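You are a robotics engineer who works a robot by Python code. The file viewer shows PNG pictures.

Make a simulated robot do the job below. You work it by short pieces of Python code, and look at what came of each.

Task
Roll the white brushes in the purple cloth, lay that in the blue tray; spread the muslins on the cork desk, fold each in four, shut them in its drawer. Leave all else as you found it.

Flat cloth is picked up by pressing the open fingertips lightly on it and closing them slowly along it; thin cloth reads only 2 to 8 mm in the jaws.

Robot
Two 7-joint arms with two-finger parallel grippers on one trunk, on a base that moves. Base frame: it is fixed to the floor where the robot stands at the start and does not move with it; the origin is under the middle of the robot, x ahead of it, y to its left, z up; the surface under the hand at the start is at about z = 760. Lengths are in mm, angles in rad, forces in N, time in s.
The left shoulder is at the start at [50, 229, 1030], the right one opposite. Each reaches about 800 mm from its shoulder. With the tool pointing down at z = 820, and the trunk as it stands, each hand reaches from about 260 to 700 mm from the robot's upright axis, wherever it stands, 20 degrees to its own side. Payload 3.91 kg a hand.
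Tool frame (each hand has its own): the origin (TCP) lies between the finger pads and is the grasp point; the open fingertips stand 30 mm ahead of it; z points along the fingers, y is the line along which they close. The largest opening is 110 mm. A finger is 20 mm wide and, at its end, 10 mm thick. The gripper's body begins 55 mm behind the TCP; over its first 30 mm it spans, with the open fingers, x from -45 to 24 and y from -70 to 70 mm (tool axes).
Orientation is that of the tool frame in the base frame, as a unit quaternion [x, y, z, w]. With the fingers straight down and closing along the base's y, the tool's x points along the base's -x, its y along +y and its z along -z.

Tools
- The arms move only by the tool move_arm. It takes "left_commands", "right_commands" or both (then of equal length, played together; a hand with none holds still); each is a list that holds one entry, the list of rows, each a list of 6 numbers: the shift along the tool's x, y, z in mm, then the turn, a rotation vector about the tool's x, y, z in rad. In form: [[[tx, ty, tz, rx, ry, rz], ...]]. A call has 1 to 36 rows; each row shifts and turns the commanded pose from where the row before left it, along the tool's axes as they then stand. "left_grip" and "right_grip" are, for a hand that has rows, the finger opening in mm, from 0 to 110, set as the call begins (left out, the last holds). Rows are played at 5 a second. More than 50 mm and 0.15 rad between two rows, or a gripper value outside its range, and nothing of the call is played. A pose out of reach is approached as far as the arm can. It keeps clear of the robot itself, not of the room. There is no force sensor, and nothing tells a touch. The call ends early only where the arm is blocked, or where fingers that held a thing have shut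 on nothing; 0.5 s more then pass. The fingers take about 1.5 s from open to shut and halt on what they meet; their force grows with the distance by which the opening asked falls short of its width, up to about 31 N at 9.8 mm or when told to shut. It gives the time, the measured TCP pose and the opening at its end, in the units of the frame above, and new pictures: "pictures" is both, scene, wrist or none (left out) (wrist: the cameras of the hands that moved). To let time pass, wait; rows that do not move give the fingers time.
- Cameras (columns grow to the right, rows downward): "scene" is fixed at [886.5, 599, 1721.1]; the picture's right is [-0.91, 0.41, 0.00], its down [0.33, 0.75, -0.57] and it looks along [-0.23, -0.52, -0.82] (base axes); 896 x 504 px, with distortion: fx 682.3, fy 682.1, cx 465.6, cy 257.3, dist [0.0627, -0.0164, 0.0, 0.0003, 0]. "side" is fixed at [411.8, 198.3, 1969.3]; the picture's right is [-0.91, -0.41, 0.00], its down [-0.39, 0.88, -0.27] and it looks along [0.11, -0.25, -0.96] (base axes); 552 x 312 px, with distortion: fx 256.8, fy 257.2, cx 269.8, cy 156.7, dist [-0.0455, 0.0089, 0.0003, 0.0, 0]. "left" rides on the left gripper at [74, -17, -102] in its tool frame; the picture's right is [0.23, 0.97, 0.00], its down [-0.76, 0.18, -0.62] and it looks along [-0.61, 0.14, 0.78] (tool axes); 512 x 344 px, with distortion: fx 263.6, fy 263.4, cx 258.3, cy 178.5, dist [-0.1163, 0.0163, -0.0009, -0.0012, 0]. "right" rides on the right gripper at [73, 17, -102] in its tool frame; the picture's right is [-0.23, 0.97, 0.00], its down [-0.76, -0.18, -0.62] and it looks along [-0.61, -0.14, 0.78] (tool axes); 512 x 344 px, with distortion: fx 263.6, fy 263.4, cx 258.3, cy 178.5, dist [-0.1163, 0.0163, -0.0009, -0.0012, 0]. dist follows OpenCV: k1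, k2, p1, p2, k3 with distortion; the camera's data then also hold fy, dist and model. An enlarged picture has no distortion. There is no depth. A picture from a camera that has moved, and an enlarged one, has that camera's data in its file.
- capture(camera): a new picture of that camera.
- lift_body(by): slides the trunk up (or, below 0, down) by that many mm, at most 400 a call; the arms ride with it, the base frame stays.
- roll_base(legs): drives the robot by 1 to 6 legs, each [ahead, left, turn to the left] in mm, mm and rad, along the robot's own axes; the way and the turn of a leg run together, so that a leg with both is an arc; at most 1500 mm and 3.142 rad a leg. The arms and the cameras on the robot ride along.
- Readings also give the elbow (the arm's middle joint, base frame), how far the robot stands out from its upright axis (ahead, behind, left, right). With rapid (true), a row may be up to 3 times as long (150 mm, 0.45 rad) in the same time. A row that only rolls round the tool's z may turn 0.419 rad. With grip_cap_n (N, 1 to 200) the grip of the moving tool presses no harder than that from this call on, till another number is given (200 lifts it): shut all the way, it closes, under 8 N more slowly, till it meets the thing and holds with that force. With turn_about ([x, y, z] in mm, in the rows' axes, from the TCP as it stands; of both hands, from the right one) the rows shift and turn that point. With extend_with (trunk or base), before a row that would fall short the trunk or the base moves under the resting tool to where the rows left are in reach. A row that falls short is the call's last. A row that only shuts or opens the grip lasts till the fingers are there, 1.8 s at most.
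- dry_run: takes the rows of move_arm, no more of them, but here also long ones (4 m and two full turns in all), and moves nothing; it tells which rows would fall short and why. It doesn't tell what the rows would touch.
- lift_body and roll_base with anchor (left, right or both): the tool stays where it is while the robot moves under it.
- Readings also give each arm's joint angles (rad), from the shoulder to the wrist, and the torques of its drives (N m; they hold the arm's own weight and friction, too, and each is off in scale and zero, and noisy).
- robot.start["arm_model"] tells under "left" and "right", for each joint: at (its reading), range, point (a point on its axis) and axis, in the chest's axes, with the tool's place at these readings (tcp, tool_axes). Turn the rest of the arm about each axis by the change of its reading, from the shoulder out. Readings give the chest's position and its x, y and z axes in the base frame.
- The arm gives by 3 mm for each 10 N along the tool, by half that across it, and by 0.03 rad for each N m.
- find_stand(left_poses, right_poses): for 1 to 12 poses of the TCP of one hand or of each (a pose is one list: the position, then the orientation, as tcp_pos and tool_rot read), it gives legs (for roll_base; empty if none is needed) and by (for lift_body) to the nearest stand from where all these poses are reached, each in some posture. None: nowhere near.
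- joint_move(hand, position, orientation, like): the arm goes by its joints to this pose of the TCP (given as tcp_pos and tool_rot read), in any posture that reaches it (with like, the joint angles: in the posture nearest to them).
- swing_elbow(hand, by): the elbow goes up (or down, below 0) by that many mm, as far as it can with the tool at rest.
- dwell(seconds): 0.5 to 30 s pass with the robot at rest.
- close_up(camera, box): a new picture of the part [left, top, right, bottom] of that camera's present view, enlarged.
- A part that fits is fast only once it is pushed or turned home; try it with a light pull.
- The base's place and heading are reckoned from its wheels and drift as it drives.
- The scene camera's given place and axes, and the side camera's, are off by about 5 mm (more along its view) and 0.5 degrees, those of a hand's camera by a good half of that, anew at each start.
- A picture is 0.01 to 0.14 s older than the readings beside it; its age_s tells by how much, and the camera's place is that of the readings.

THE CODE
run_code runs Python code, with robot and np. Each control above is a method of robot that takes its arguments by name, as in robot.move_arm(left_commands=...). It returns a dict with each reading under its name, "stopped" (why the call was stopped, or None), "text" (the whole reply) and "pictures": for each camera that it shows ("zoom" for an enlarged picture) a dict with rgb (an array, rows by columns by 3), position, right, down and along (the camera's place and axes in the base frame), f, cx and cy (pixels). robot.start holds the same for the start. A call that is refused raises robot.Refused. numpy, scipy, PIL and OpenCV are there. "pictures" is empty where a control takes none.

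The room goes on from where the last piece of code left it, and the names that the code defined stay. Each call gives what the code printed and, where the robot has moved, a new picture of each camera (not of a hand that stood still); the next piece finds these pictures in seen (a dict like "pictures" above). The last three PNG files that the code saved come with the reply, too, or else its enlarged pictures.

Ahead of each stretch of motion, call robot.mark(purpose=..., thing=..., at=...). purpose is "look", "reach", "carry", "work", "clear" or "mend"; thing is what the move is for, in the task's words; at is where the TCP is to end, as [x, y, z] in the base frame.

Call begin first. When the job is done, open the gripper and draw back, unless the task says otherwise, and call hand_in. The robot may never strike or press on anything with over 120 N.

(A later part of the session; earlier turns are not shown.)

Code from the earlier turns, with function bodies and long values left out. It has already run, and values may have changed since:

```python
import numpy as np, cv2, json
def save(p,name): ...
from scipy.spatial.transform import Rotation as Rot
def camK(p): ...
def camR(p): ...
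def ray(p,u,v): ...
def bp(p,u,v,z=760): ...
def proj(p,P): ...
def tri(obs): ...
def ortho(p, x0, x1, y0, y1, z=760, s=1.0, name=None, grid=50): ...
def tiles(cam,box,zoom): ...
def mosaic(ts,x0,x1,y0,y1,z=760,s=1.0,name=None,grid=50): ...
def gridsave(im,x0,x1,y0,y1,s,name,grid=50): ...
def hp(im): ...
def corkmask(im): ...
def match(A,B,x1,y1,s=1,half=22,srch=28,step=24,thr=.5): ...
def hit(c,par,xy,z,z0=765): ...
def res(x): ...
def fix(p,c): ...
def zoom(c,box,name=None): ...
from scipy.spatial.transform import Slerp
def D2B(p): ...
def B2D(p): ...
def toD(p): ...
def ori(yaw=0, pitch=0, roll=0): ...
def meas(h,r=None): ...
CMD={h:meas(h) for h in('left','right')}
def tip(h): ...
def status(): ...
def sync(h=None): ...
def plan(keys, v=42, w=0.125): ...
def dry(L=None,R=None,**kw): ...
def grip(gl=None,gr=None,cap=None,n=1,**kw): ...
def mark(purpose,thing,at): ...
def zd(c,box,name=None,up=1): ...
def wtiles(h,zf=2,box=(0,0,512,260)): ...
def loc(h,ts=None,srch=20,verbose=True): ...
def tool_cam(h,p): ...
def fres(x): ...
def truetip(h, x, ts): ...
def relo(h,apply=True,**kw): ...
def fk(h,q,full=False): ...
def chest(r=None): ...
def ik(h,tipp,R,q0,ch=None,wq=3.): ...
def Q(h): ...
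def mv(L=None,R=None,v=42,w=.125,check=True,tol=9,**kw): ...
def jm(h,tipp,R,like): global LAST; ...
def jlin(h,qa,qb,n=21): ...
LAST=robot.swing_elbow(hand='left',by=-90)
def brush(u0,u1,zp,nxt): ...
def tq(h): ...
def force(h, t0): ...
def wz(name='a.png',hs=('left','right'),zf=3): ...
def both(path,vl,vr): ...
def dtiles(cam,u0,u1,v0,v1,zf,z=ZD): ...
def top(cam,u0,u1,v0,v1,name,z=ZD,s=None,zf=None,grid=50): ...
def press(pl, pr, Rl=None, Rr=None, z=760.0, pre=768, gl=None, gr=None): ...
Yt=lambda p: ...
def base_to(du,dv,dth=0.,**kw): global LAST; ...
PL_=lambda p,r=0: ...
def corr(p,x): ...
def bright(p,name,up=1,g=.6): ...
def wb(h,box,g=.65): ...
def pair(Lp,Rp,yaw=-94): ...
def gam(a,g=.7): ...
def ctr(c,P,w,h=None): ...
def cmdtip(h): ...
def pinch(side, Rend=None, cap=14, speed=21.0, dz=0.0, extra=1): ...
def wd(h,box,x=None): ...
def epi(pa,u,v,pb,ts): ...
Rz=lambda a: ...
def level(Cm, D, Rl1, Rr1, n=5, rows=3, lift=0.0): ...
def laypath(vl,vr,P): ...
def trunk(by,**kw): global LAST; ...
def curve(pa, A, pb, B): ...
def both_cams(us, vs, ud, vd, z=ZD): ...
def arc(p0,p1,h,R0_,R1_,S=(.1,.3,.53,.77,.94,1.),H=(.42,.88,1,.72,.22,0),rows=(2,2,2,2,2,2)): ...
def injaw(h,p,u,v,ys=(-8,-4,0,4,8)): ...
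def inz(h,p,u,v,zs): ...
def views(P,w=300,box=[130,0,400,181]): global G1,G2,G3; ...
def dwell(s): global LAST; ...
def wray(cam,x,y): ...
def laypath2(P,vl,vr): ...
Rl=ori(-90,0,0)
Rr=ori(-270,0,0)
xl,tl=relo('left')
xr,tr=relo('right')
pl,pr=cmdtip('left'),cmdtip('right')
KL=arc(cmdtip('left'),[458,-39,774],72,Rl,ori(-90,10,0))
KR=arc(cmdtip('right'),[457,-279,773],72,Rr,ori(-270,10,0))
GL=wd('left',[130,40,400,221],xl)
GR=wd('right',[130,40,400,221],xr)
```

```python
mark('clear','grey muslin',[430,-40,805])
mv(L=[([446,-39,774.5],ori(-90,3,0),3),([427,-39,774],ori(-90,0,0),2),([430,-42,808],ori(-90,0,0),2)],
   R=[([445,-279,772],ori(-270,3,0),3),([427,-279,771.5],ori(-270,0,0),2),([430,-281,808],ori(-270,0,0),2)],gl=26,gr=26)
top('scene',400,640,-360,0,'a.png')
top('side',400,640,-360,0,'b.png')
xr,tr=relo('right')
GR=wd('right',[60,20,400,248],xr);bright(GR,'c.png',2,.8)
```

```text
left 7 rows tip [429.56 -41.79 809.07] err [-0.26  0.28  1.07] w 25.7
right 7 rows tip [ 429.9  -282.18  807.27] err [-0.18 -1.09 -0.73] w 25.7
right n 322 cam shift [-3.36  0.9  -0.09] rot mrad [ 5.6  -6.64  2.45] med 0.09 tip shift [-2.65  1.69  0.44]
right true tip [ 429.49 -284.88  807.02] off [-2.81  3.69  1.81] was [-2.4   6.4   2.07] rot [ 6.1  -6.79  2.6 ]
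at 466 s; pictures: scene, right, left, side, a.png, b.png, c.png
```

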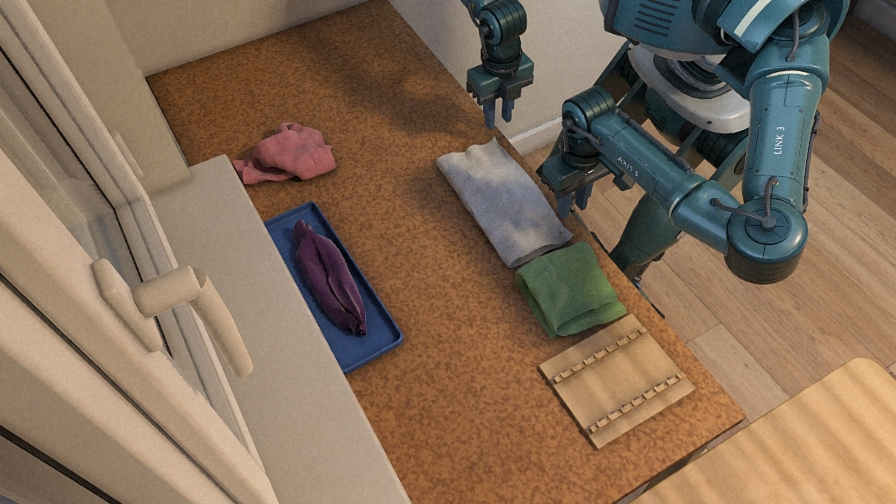

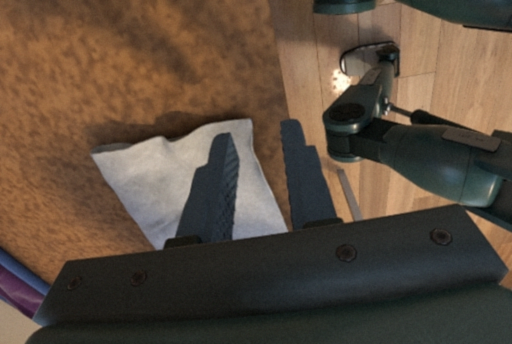

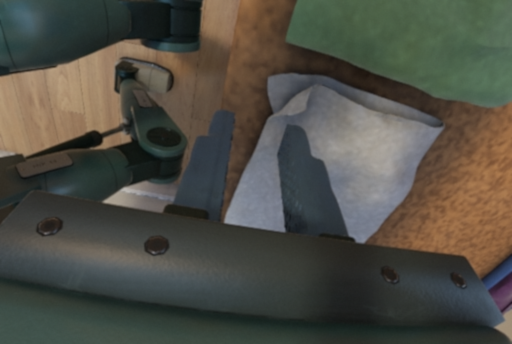

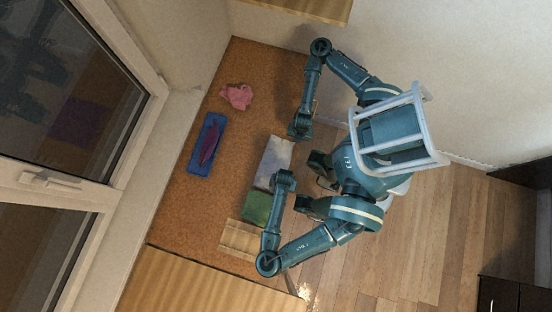

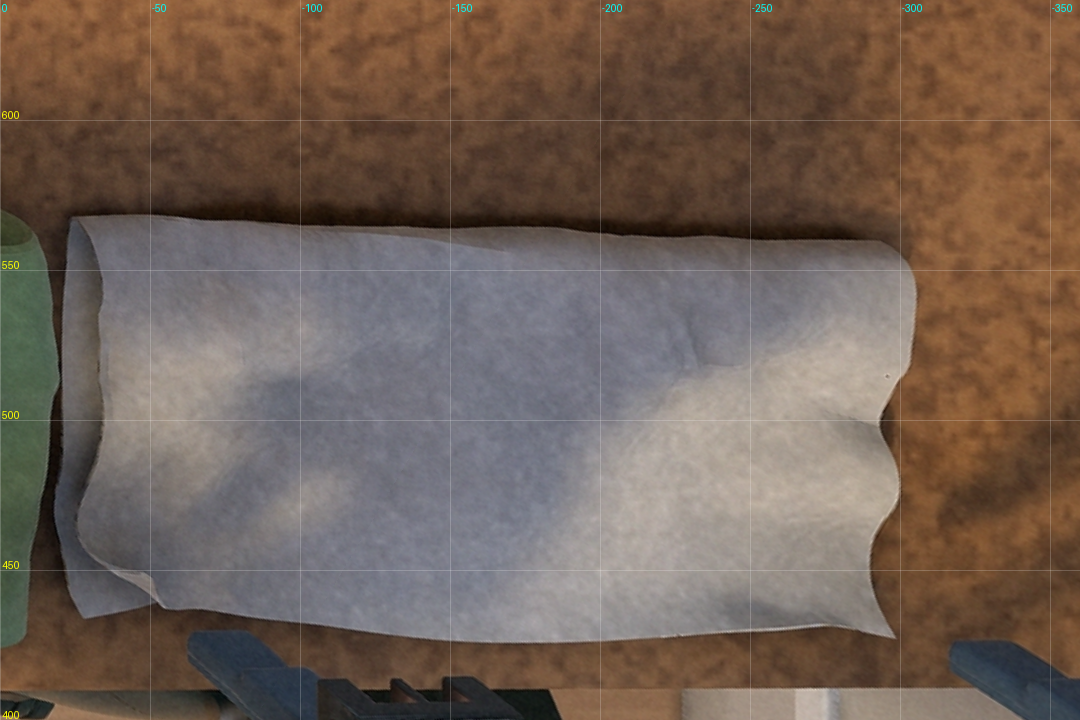

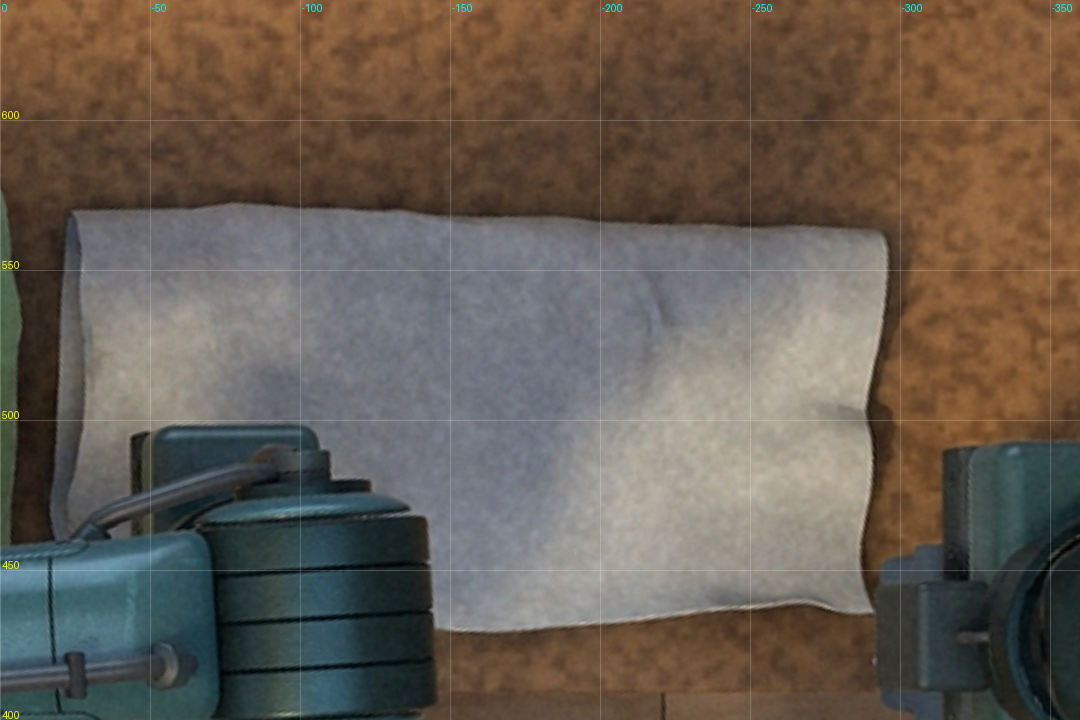

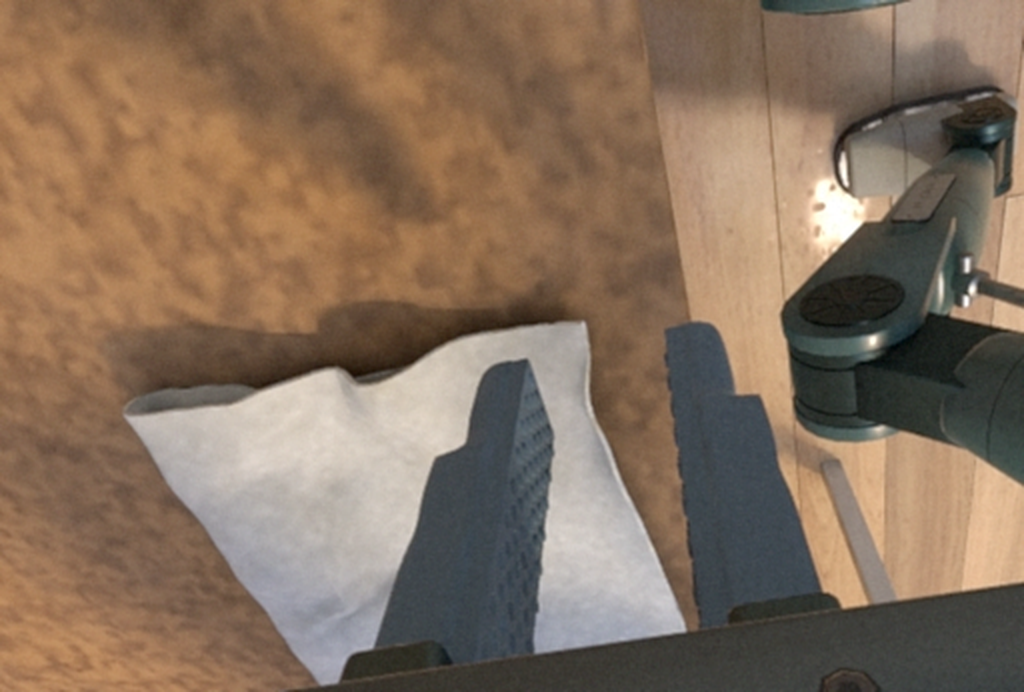

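```python
Rl=ori(0,0,3.9);Rr=ori(-182,-12,0)
L=[([436,-120,815],ori(-50,0,1)),([451,-279,803],Rl)]
R=[([520,-290,820],ori(-215,-8,0)),([546,-284,803],Rr)]
dry(L,R)
mark('reach','grey muslin right end',[451,-279,803])
mv(L,R,gl=36,gr=36)
xl,tl=relo('left');xr,tr=relo('right')
GL=wd('left',[110,20,400,215],xl);bright(GL,'a.png',2,.8)
GR=wd('right',[110,20,400,215],xr);bright(GR,'b.png',2,.8)
status()
```

```text
15 rows: every row is in reach
left 15 rows tip [ 450.18 -278.39  805.03] err [-0.75  0.67  2.04] w 36.0
right 15 rows tip [ 546.25 -284.34  803.04] err [ 0.12 -0.31  0.07] w 36.0
left n 99 cam shift [11.9   5.23 -4.54] rot mrad [18.84  0.84 11.41] med 0.13 tip shift [11.47  8.55 -4.06]
left true tip [ 456.3  -280.91  803.44] off [ 6.36  5.81 -0.02] was [0.24 8.32 1.57] rot [20.25  1.31  9.13]
right n 289 cam shift [-3.48  2.43  0.37] rot mrad [7.63 2.05 1.28] med 0.1 tip shift [-3.75  3.18  0.72]
right true tip [ 543.63 -284.94  803.71] off [-5.43  3.1   2.48] was [-2.81  3.69  1.81] rot [7.82 2.55 1.39]
left tip [ 456.3  -280.91  803.44] meas-cmd [-0.75  0.67  2.04] rot err mrad [-1.83  2.22  0.73] w 36.0 elb [ 473.   -3. 1003.]
   q [1.22, -0.04, -1.53, 1.67, 1.24, -1.72, 1.71] tq [11.78, -1.97, 6.17, 2.26, -0.03, 0.01, -0.04]
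right tip [ 543.63 -284.94  803.71] meas-cmd [ 0.12 -0.31  0.07] rot err mrad [-0.43 -4.47  3.95] w 36.0 elb [ 458. -548. 1079.]
   q [1.48, 0.46, -1.74, 1.62, 1.67, -1.45, -1.99] tq [16.96, 1.64, 9.1, 2.16, 0.15, 0.08, -0.2]
t 469.7 stopped None chest [ 128.79 -192.92 1107.8 ]
at 470 s; pictures: scene, right, left, side, a.png, b.png
```

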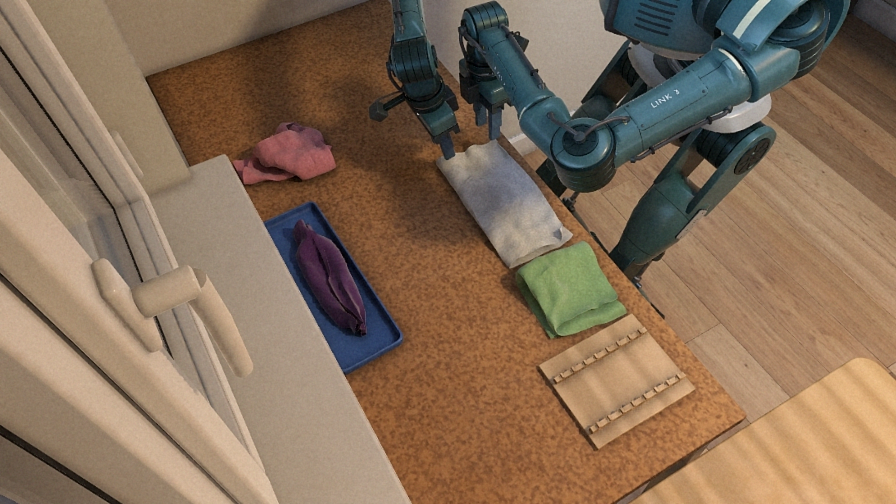

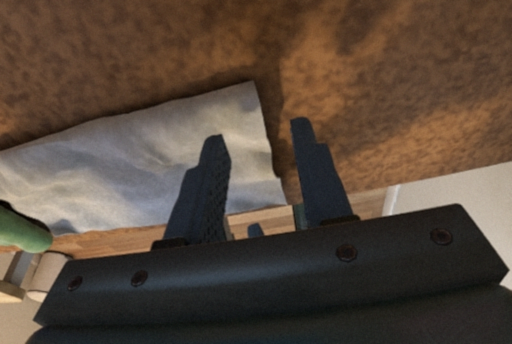

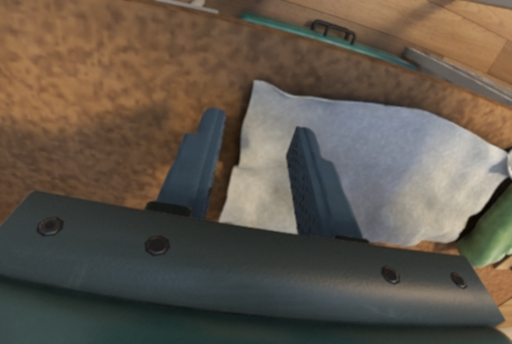

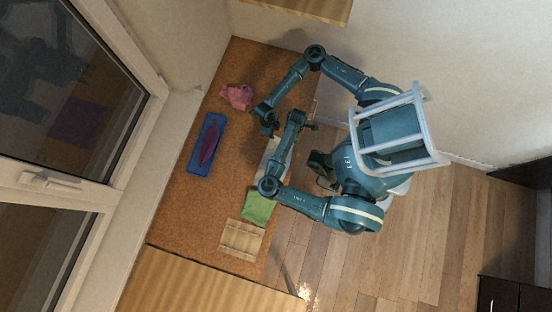

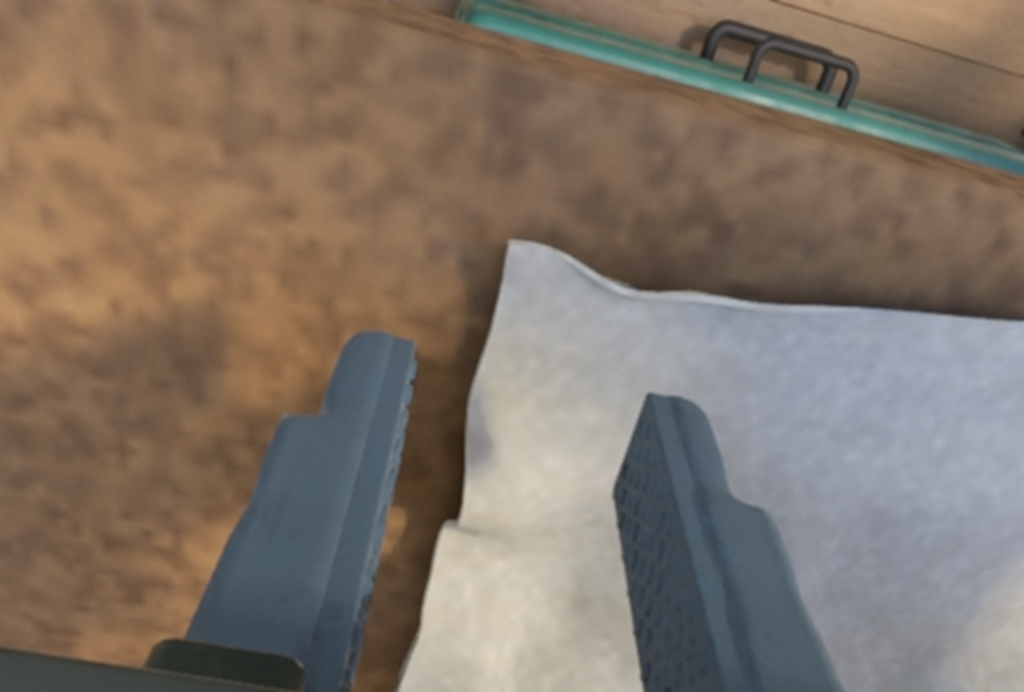

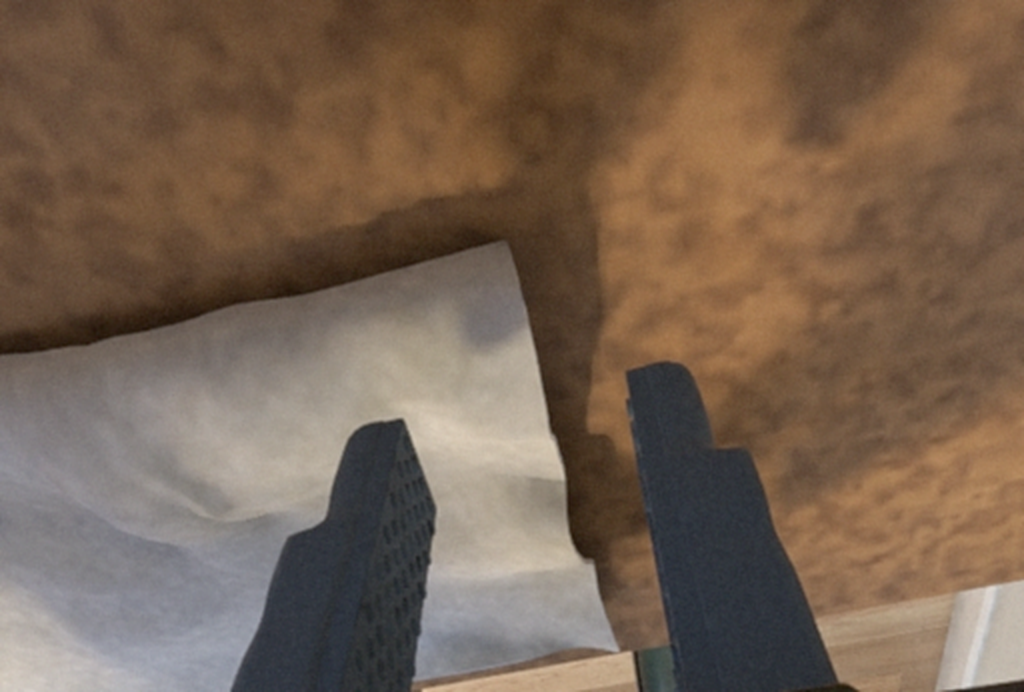

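```python
print('near corner',tri([(GL,510/2,240/2),(GR,619/2,652/2)]))
for px in[(510,240),(485,340),(467,420),(462,510),(630,290),(750,302)]:
    print(px,[bp(GL,px[0]/2,px[1]/2,z).round(1) for z in(768,776)])
for px in[(507,240),(530,320),(550,420),(400,265),(300,295)]:
    print(px,[bp(GR,px[0]/2,px[1]/2,z).round(1) for z in(768,776)])
```

```text
near corner (array([ 434.99, -286.01,  779.41]), [array([-0.5, -0.1]), array([-0.3,  0.1])])
(510, 240) [array([ 438.6, -284.1,  768. ]), array([ 436.1, -285.3,  776. ])]
(485, 340) [array([ 459.1, -284.5,  768. ]), array([ 455.5, -285.7,  776. ])]
(467, 420) [array([ 477.8, -284.4,  768. ]), array([ 473.3, -285.6,  776. ])]
(462, 510) [array([ 501.3, -280.8,  768. ]), array([ 495.7, -282.1,  776. ])]
(630, 290) [array([ 443. , -258.7,  768. ]), array([ 440.3, -261.2,  776. ])]
(750, 302) [array([ 440.3, -233.9,  768. ]), array([ 437.7, -237.6,  776. ])]
(507, 240) [array([ 561.2, -287.4,  768. ]), array([ 565.6, -288.3,  776. ])]
(530, 320) [array([ 543.1, -287.3,  768. ]), array([ 548.5, -288.2,  776. ])]
(550, 420) [array([ 516.2, -285.2,  768. ]), array([ 523. , -286.3,  776. ])]
(400, 265) [array([ 561.8, -266.4,  768. ]), array([ 566.2, -268.5,  776. ])]
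(300, 295) [array([ 561.1, -245.5,  768. ]), array([ 565.6, -248.7,  776. ])]
at 470 s; pictures: none, as the robot has not moved
```

```python
sync()
mark('reach','grey muslin right end',[453,-277,762])
press([453,-277],[547,-280.5],Rl,Rr,z=762.,pre=775)
GL=wd('left',[110,20,400,215],xl);bright(GL,'a.png',2,.8)
GR=wd('right',[110,20,400,215],xr);bright(GR,'b.png',2,.8)
status()
```

```text
{'left': (762.0, np.float64(1.1)), 'right': (762.0, np.float64(2.7))}
{'left': (760.5, np.float64(2.5)), 'right': (762.0, np.float64(2.7))}
left tip [ 452.73 -277.56  763.03] meas-cmd [-0.25 -0.32  2.55] rot err mrad [-7.93  0.64 -1.32] w 35.6 elb [466.   3. 983.]
   q [1.16, -0.02, -1.59, 1.66, 1.17, -1.66, 1.69] tq [8.35, -1.86, 4.0, 1.74, -0.13, 0.34, -0.05]
right tip [ 546.66 -280.03  764.69] meas-cmd [-0.54  0.4   2.73] rot err mrad [ 3.6  -6.76  5.54] w 35.6 elb [ 460. -538. 1061.]
   q [1.43, 0.43, -1.79, 1.55, 1.63, -1.38, -2.01] tq [12.82, 1.15, 6.77, 1.37, -0.14, 0.74, -0.22]
t 471.2 stopped None chest [ 128.02 -192.63 1106.8 ]
at 471 s; pictures: scene, right, left, side, a.png, b.png
```

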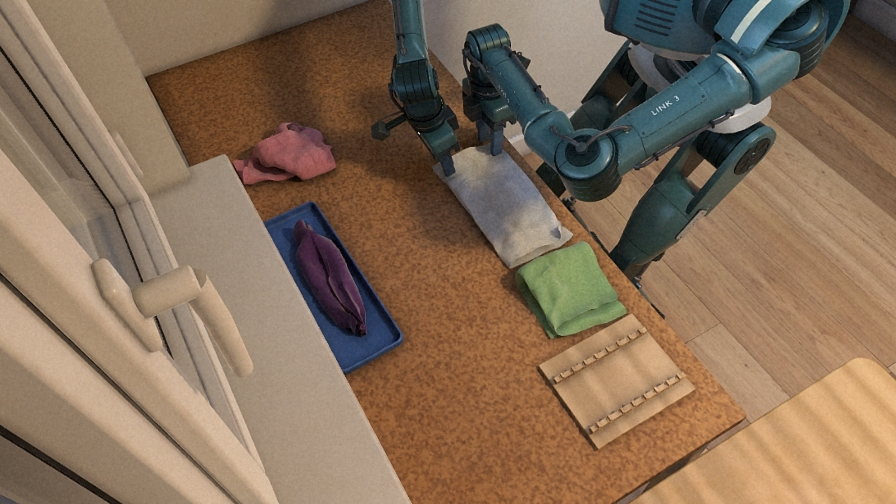

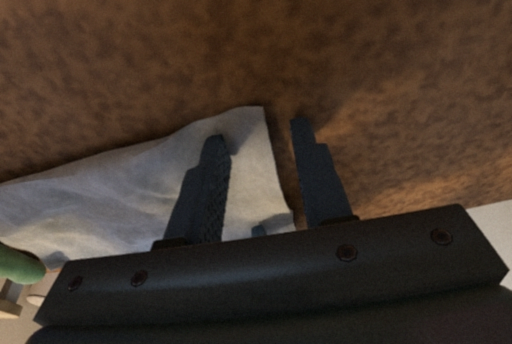

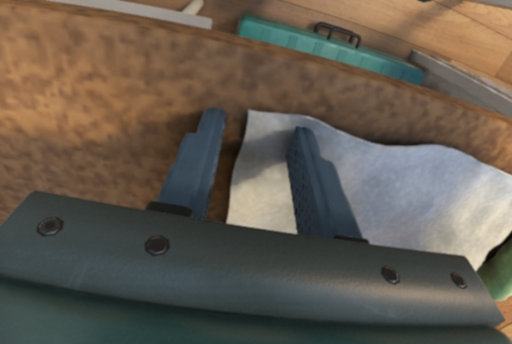

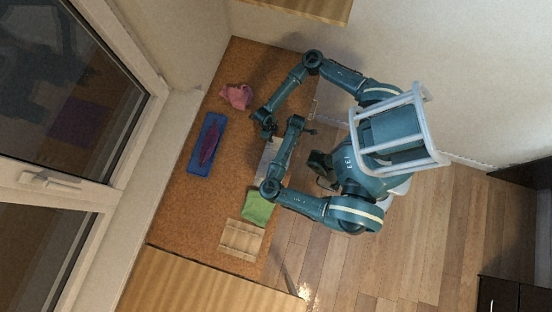

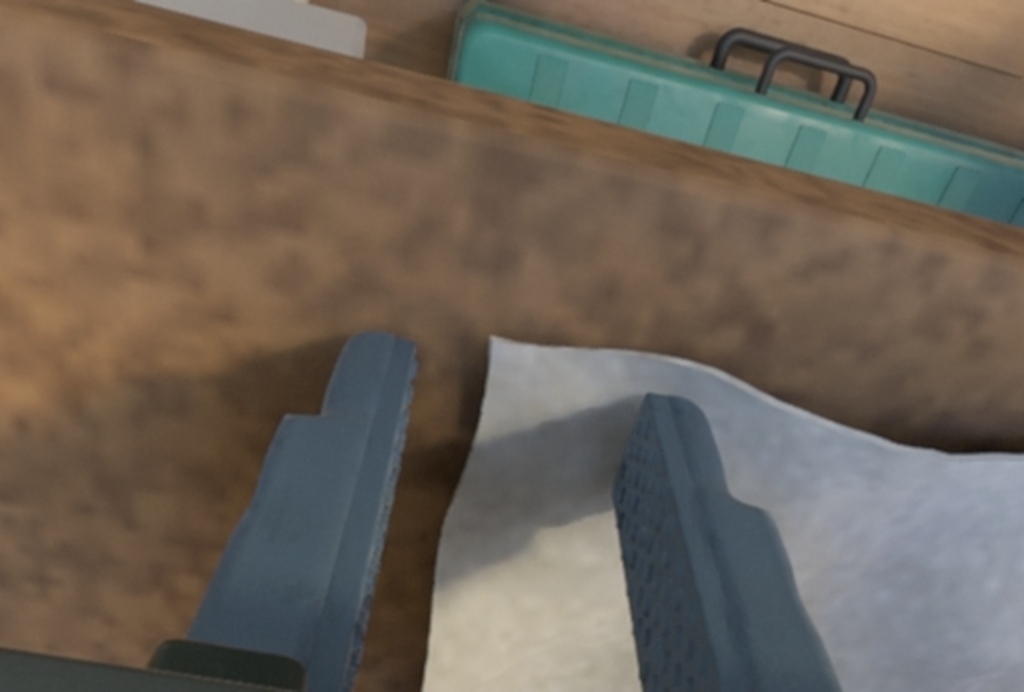

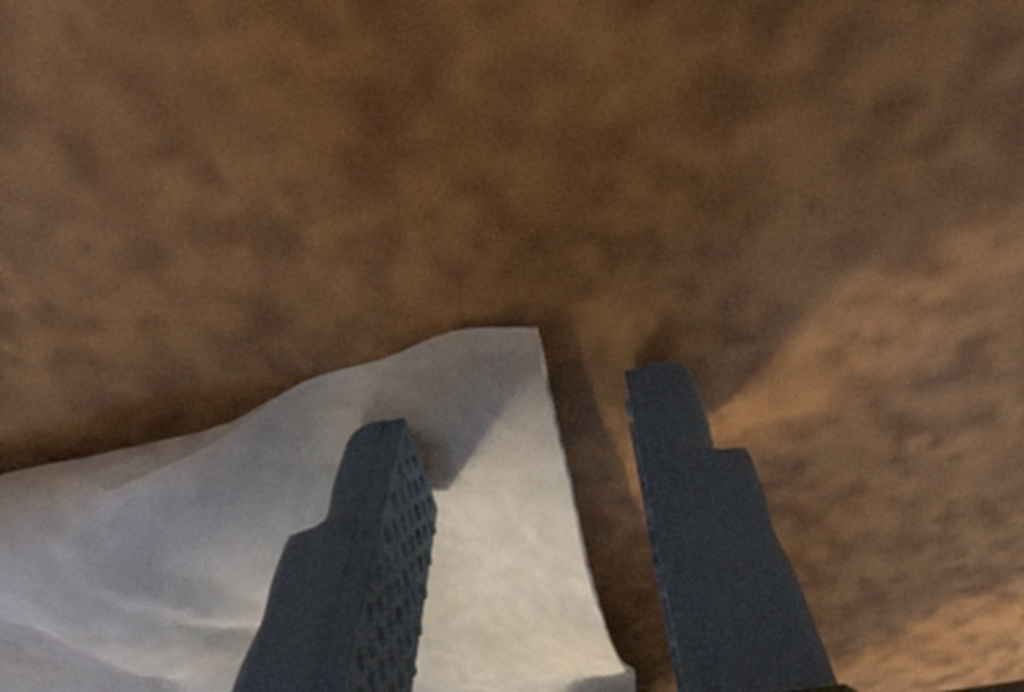

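```python
def pinch(side,Rend=None,cap=14,speed=21.,dz=0.,extra=1):
    Rend=Rend or {};K={};n=int(np.ceil(max(LAST[h+'_gripper_width'] for h in side)/speed/.2))
    for h,s in side.items():
        d=dz.get(h,0) if isinstance(dz,dict) else dz
        w0=LAST[h+'_gripper_width'];R=CMD[h][1];E=cmdtip(h)+s*w0/2*R.apply([0,1,0])+[0,0,d]
        sl=Slerp([0,1],Rot.concatenate([R,Rend.get(h,R)]));ks=[]
        for i in range(1,n+1+extra):
            Ri=sl(min(1,i/3));w=max(2,w0-speed*.2*i)
            ks.append((E-s*w/2*Ri.apply([0,1,0]),Ri,1))
        K[h]=ks
    mv(L=K.get('left'),R=K.get('right'),gl=0 if 'left' in K else None,gr=0 if 'right' in K else None,cap=cap)
mark('work','grey muslin second fold',[453,-260,762])
pinch({'left':1,'right':-1},dz={'left':-1.0,'right':0})
pl,pr=cmdtip('left'),cmdtip('right');print(pl,pr)
mv(L=[([452,pl[1]+7,786],Rl,2)],R=[([548,pr[1]+8,787],Rr,2)])
GL=wd('left',[110,20,400,215],xl);bright(GL,'a.png',2,.8)
GR=wd('right',[110,20,400,215],xr);bright(GR,'b.png',2,.8)
G1=zd('scene',ctr('scene',[500,-260,780],130));bright(G1,'c.png',1,.8)
```

```text
left 10 rows tip [ 453.98 -261.43  763.04] err [ 0.87 -1.    2.4 ] w 2.0
right 10 rows tip [ 548.48 -263.92  765.02] err [ 0.82 -0.31  3.16] w 2.3
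[ 453.   -260.24  760.64] [ 547.57 -263.71  761.88]
left 2 rows tip [ 451.99 -252.9   786.44] err [0.12 0.45 0.45] w 2.3
right 2 rows tip [ 547.48 -255.86  786.72] err [-0.6  -0.25 -0.27] w 2.0
at 475 s; pictures: scene, right, left, side, a.png, b.png, c.png
```

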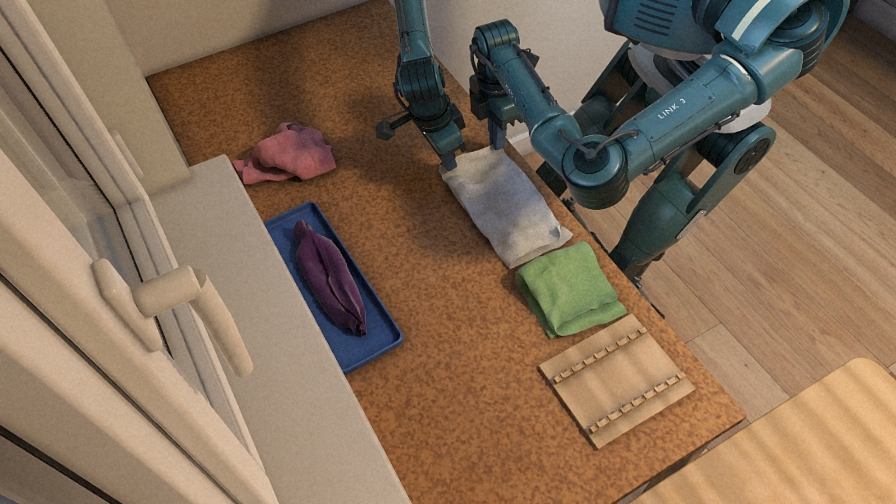

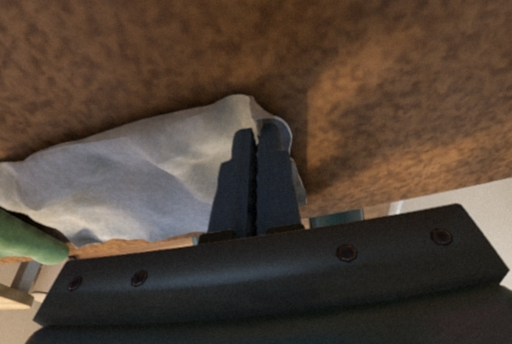

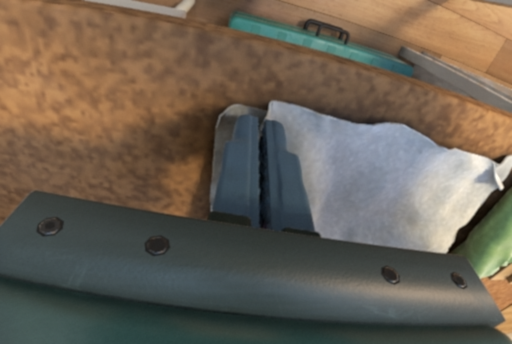

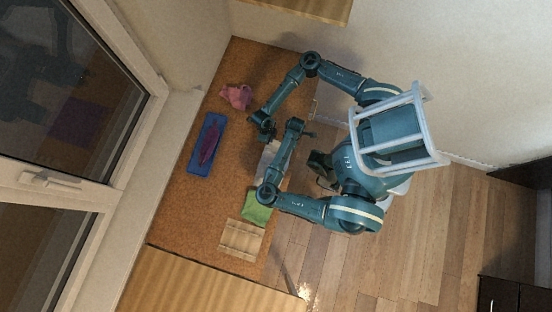

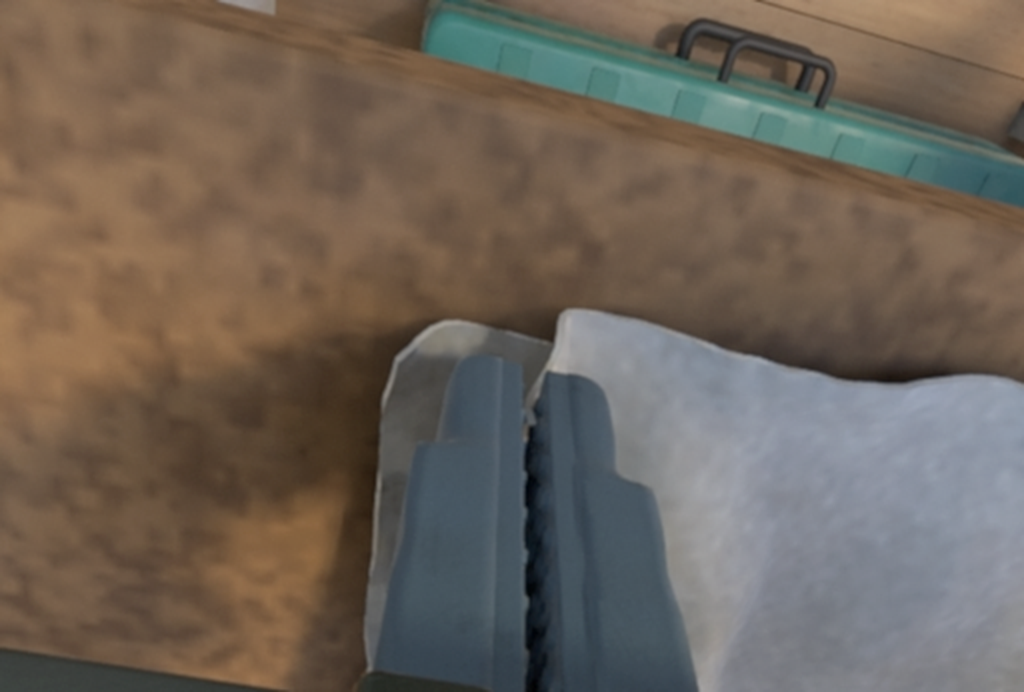

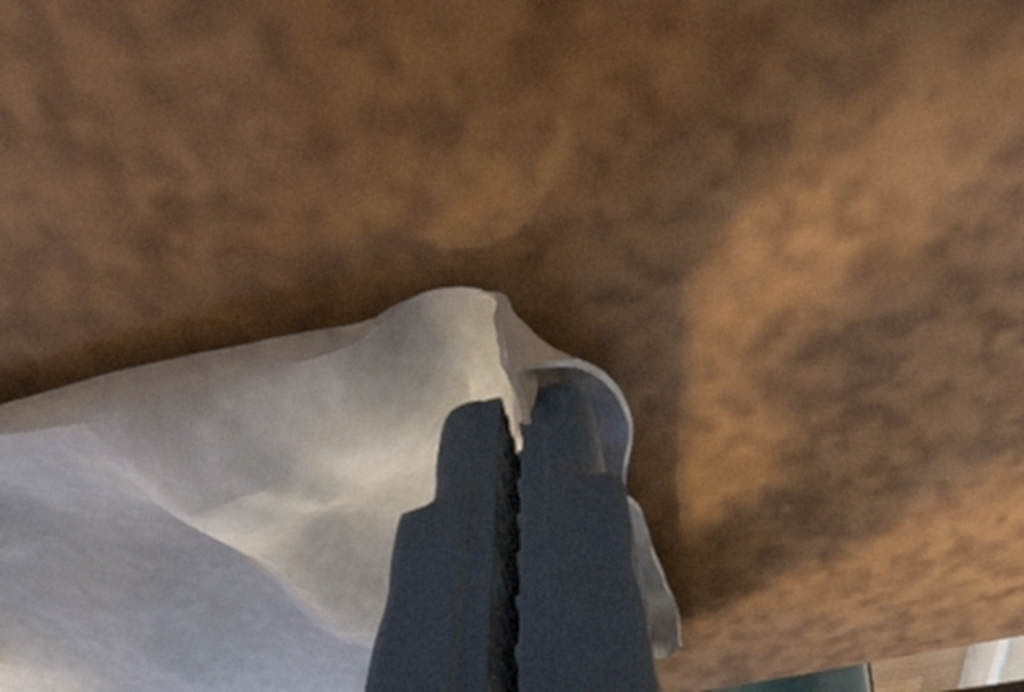

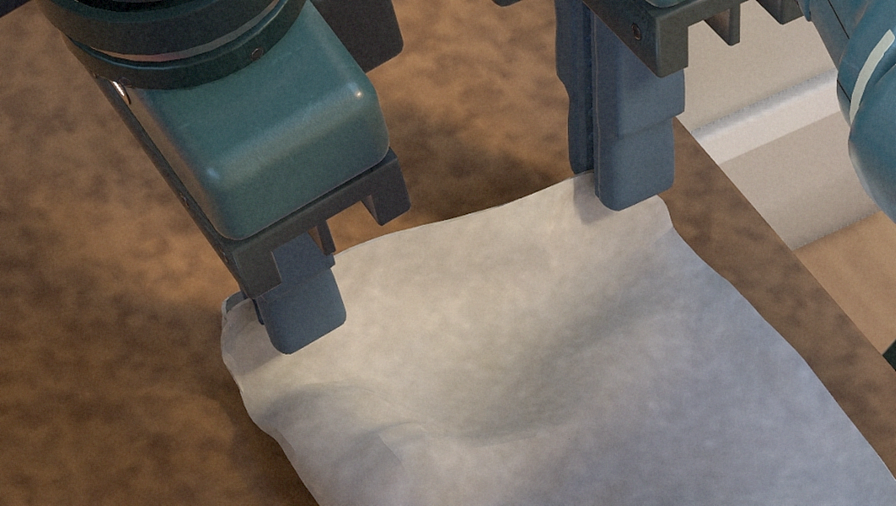

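```python
xl,tl=relo('left',apply=False);xr,tr=relo('right',apply=False)
GL=wd('left',[190,80,310,161],xl);bright(GL,'a.png',2,.7)
GR=wd('right',[220,110,370,211],xr);bright(GR,'b.png',2,.6)
G2=zd('side',ctr('side',[480,-270,770],80));bright(G2,'c.png',2,.7)
```

```text
left n 72 cam shift [10.85  5.11 -5.33] rot mrad [17.24 -6.56 13.36] med 0.12 tip shift [11.33  8.36 -4.36]
left true tip [ 451.82 -253.06  786.12] off [ 6.19  5.64 -0.34] was [ 6.36  5.81 -0.02] rot [18.65 -6.1  11.09]
right n 248 cam shift [-3.53  2.33  0.36] rot mrad [8.83 2.42 0.9 ] med 0.09 tip shift [-3.83  3.26  0.78]
right true tip [ 547.4  -255.78  786.78] off [-5.51  3.18  2.54] was [-5.43  3.1   2.48] rot [9.02 2.91 1.02]
at 475 s; pictures: a.png, b.png, c.png
```

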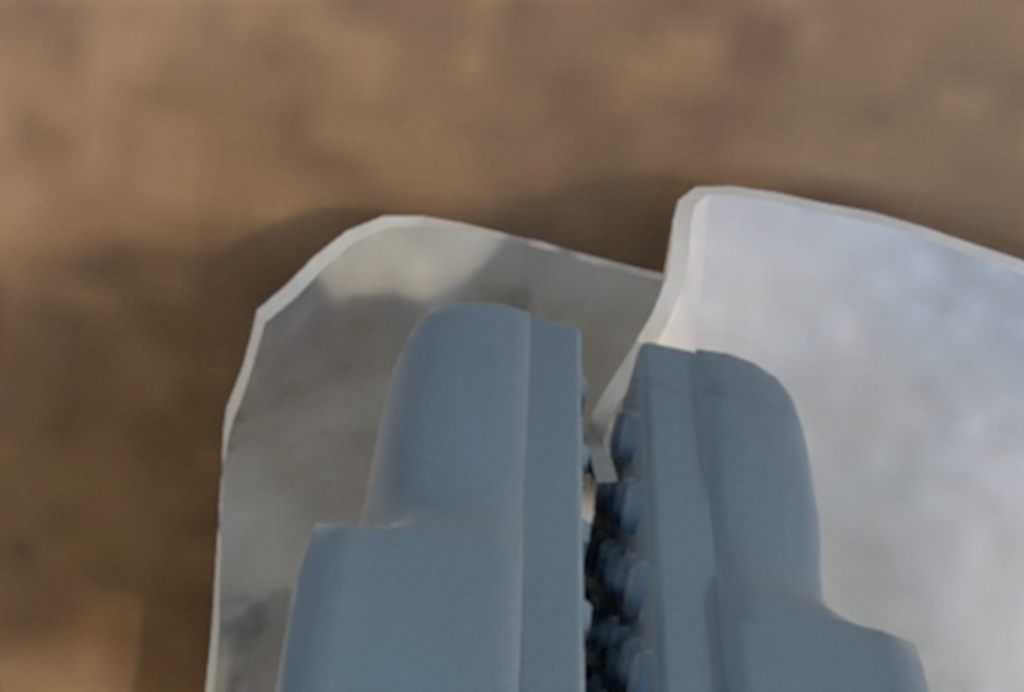

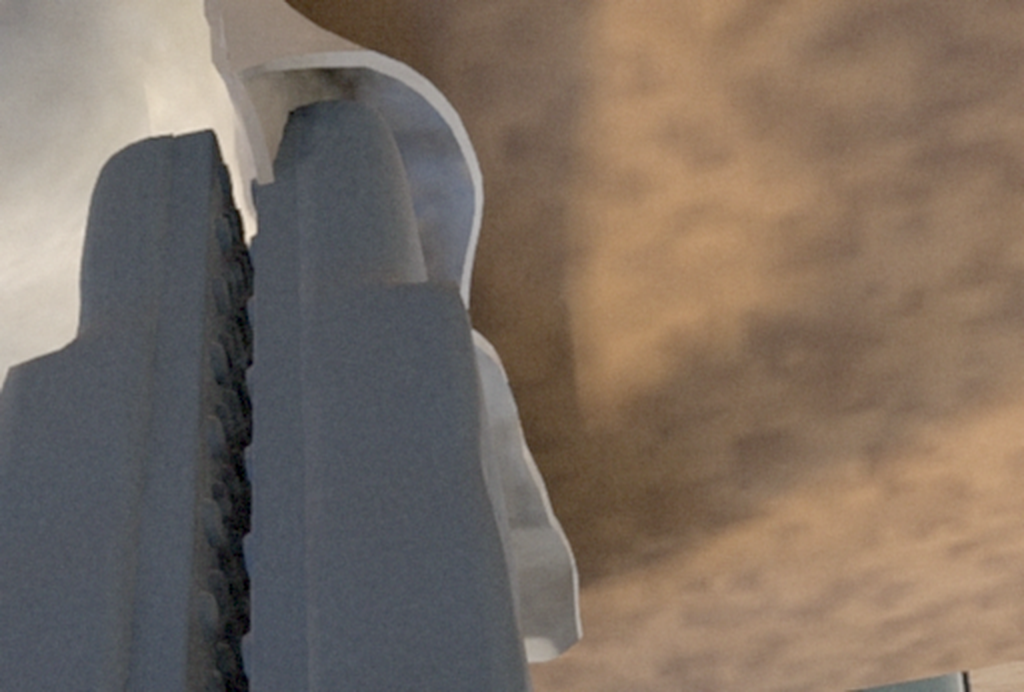

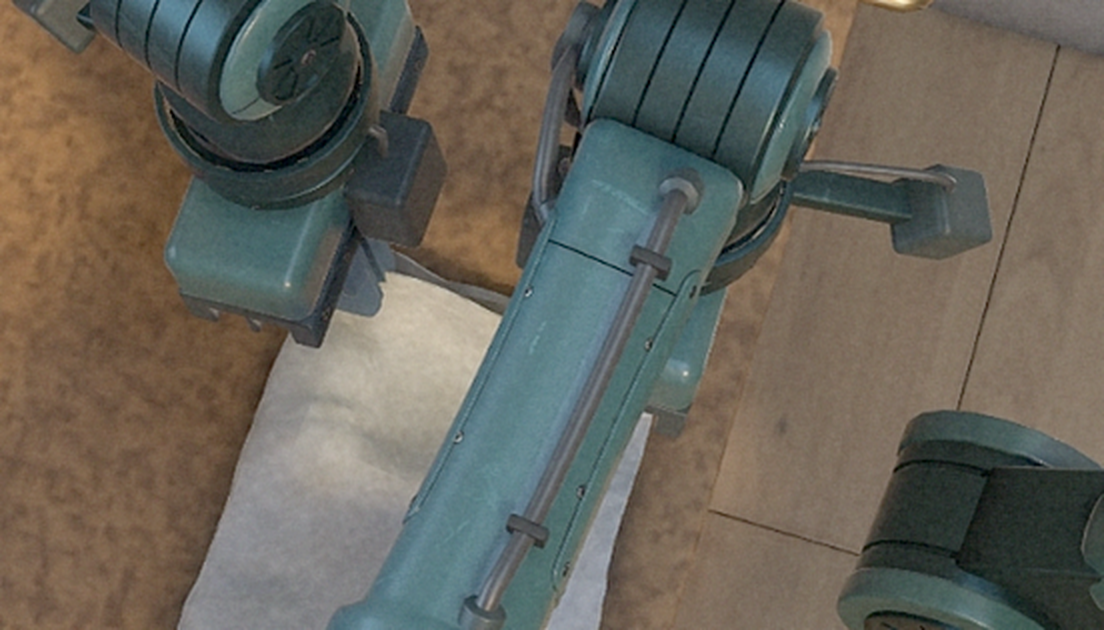

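```python
A=[(385,216),(330,245),(258,310),(226,410),(218,520),(207,690)]
B=[(530,661),(560,655),(580,638),(576,570),(552,520),(520,430),(505,375),(475,335)]
curve(GL,[(a/2,b/2) for a,b in A],GR,[(a/2,b/2) for a,b in B])
for px in A+[(520,238),(660,275)]:
    print(px,[bp(GL,px[0]/2,px[1]/2,z).round(1) for z in(765,772,780)])
for px in B:
    print(px,[bp(GR,px[0]/2,px[1]/2,z).round(1) for z in(765,772,780)])
```

```text
(192.5, 108.0) [ 443.9 -267.1  770.2] 0.9
(165.0, 122.5) [ 446.1 -270.4  771.5] 0.2
(129.0, 155.0) [ 451.5 -274.5  772.2] 0.1
(113.0, 205.0) [ 460.8 -275.5  769.9] 0.1
(109.0, 260.0) [ 465.5 -275.1  777.1] 0.1
(103.5, 345.0) [ 473.2 -274.3  787.1] 0.2
(385, 216) [array([ 446.1, -266.6,  765. ]), array([ 443.1, -267.2,  772. ]), array([ 439.6, -267.9,  780. ])]
(330, 245) [array([ 449., -270.,  765.]), array([ 445.9, -270.5,  772. ]), array([ 442.3, -271. ,  780. ])]
(258, 310) [array([ 455. , -274.2,  765. ]), array([ 451.6, -274.5,  772. ]), array([ 447.6, -274.8,  780. ])]
(226, 410) [array([ 463.5, -275.4,  765. ]), array([ 459.6, -275.6,  772. ]), array([ 455.2, -275.8,  780. ])]
(218, 520) [array([ 473. , -274.7,  765. ]), array([ 468.7, -274.9,  772. ]), array([ 463.8, -275.2,  780. ])]
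(207, 690) [array([ 489.2, -273.3,  765. ]), array([ 484.1, -273.7,  772. ]), array([ 478.3, -274. ,  780. ])]
(520, 238) [array([ 445.8, -256.9,  765. ]), array([ 442.8, -258. ,  772. ]), array([ 439.3, -259.2,  780. ])]
(660, 275) [array([ 446.5, -246.3,  765. ]), array([ 443.5, -247.9,  772. ]), array([ 440. , -249.7,  780. ])]
(530, 661) [array([ 435.7, -266.8,  765. ]), array([ 446.7, -267.3,  772. ]), array([ 459.3, -267.8,  780. ])]
(560, 655) [array([ 435.9, -271. ,  765. ]), array([ 446.9, -271.3,  772. ]), array([ 459.5, -271.6,  780. ])]
(580, 638) [array([ 439.3, -274.3,  765. ]), array([ 450.1, -274.4,  772. ]), array([ 462.5, -274.5,  780. ])]
(576, 570) [array([ 455.6, -275.6,  765. ]), array([ 465.6, -275.6,  772. ]), array([ 476.9, -275.7,  780. ])]
(552, 520) [array([ 467.4, -273.9,  765. ]), array([ 476.7, -274.1,  772. ]), array([ 487.4, -274.2,  780. ])]
(520, 430) [array([ 486.1, -272.5,  765. ]), array([ 494.5, -272.7,  772. ]), array([ 504. , -272.9,  780. ])]
(505, 375) [array([ 496.3, -272.2,  765. ]), array([ 504.1, -272.4,  772. ]), array([ 513.1, -272.7,  780. ])]
(475, 335) [array([ 503.8, -269.9,  765. ]), array([ 511.3, -270.3,  772. ]), array([ 519.8, -270.6,  780. ])]
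at 475 s; pictures: none, as the robot has not moved
```

```python
mark('mend','grey muslin near corner, both layers',[457,-270,780])
Rl2=ori(0,0,7)
L=[([452,-257,783],ori(0,0,5),1),([453,-264,782],ori(0,0,6),1),([456,-270,781],Rl2,2)]
R=[([548,-256,790],Rr,1),([548,-256,794],Rr,1),([548,-256,798],Rr,2)]
mv(L,R,gl=40)
xl,tl=relo('left',apply=False);xr,tr=relo('right',apply=False)
GL=wd('left',[170,70,350,191],xl);bright(GL,'a.png',2,.7)
GR=wd('right',[220,110,370,211],xr);bright(GR,'b.png',2,.6)
G1=zd('scene',ctr('scene',[500,-260,780],130));bright(G1,'c.png',1,.8)
```

```text
left 4 rows tip [ 455.98 -270.03  780.8 ] err [ 0.01 -0.03 -0.2 ] w 40.3
right 4 rows tip [ 547.76 -256.09  797.92] err [-0.32 -0.19 -0.07] w 2.0
left n 37 cam shift [12.5  7.6 -4.4] rot mrad [8.76 3.13 6.69] med 0.12 tip shift [11.87  9.23 -4.32]
left true tip [ 456.36 -269.49  780.42] off [ 6.74  6.35 -0.4 ] was [ 6.36  5.81 -0.02] rot [10.17  3.71  4.44]
right n 282 cam shift [-3.71  2.49  0.34] rot mrad [7.59 1.39 1.16] med 0.1 tip shift [-3.9   3.25  0.63]
right true tip [ 547.61 -256.01  797.83] off [-5.58  3.17  2.39] was [-5.43  3.1   2.48] rot [7.78 1.89 1.28]
at 476 s; pictures: scene, right, left, side, a.png, b.png, c.png
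```

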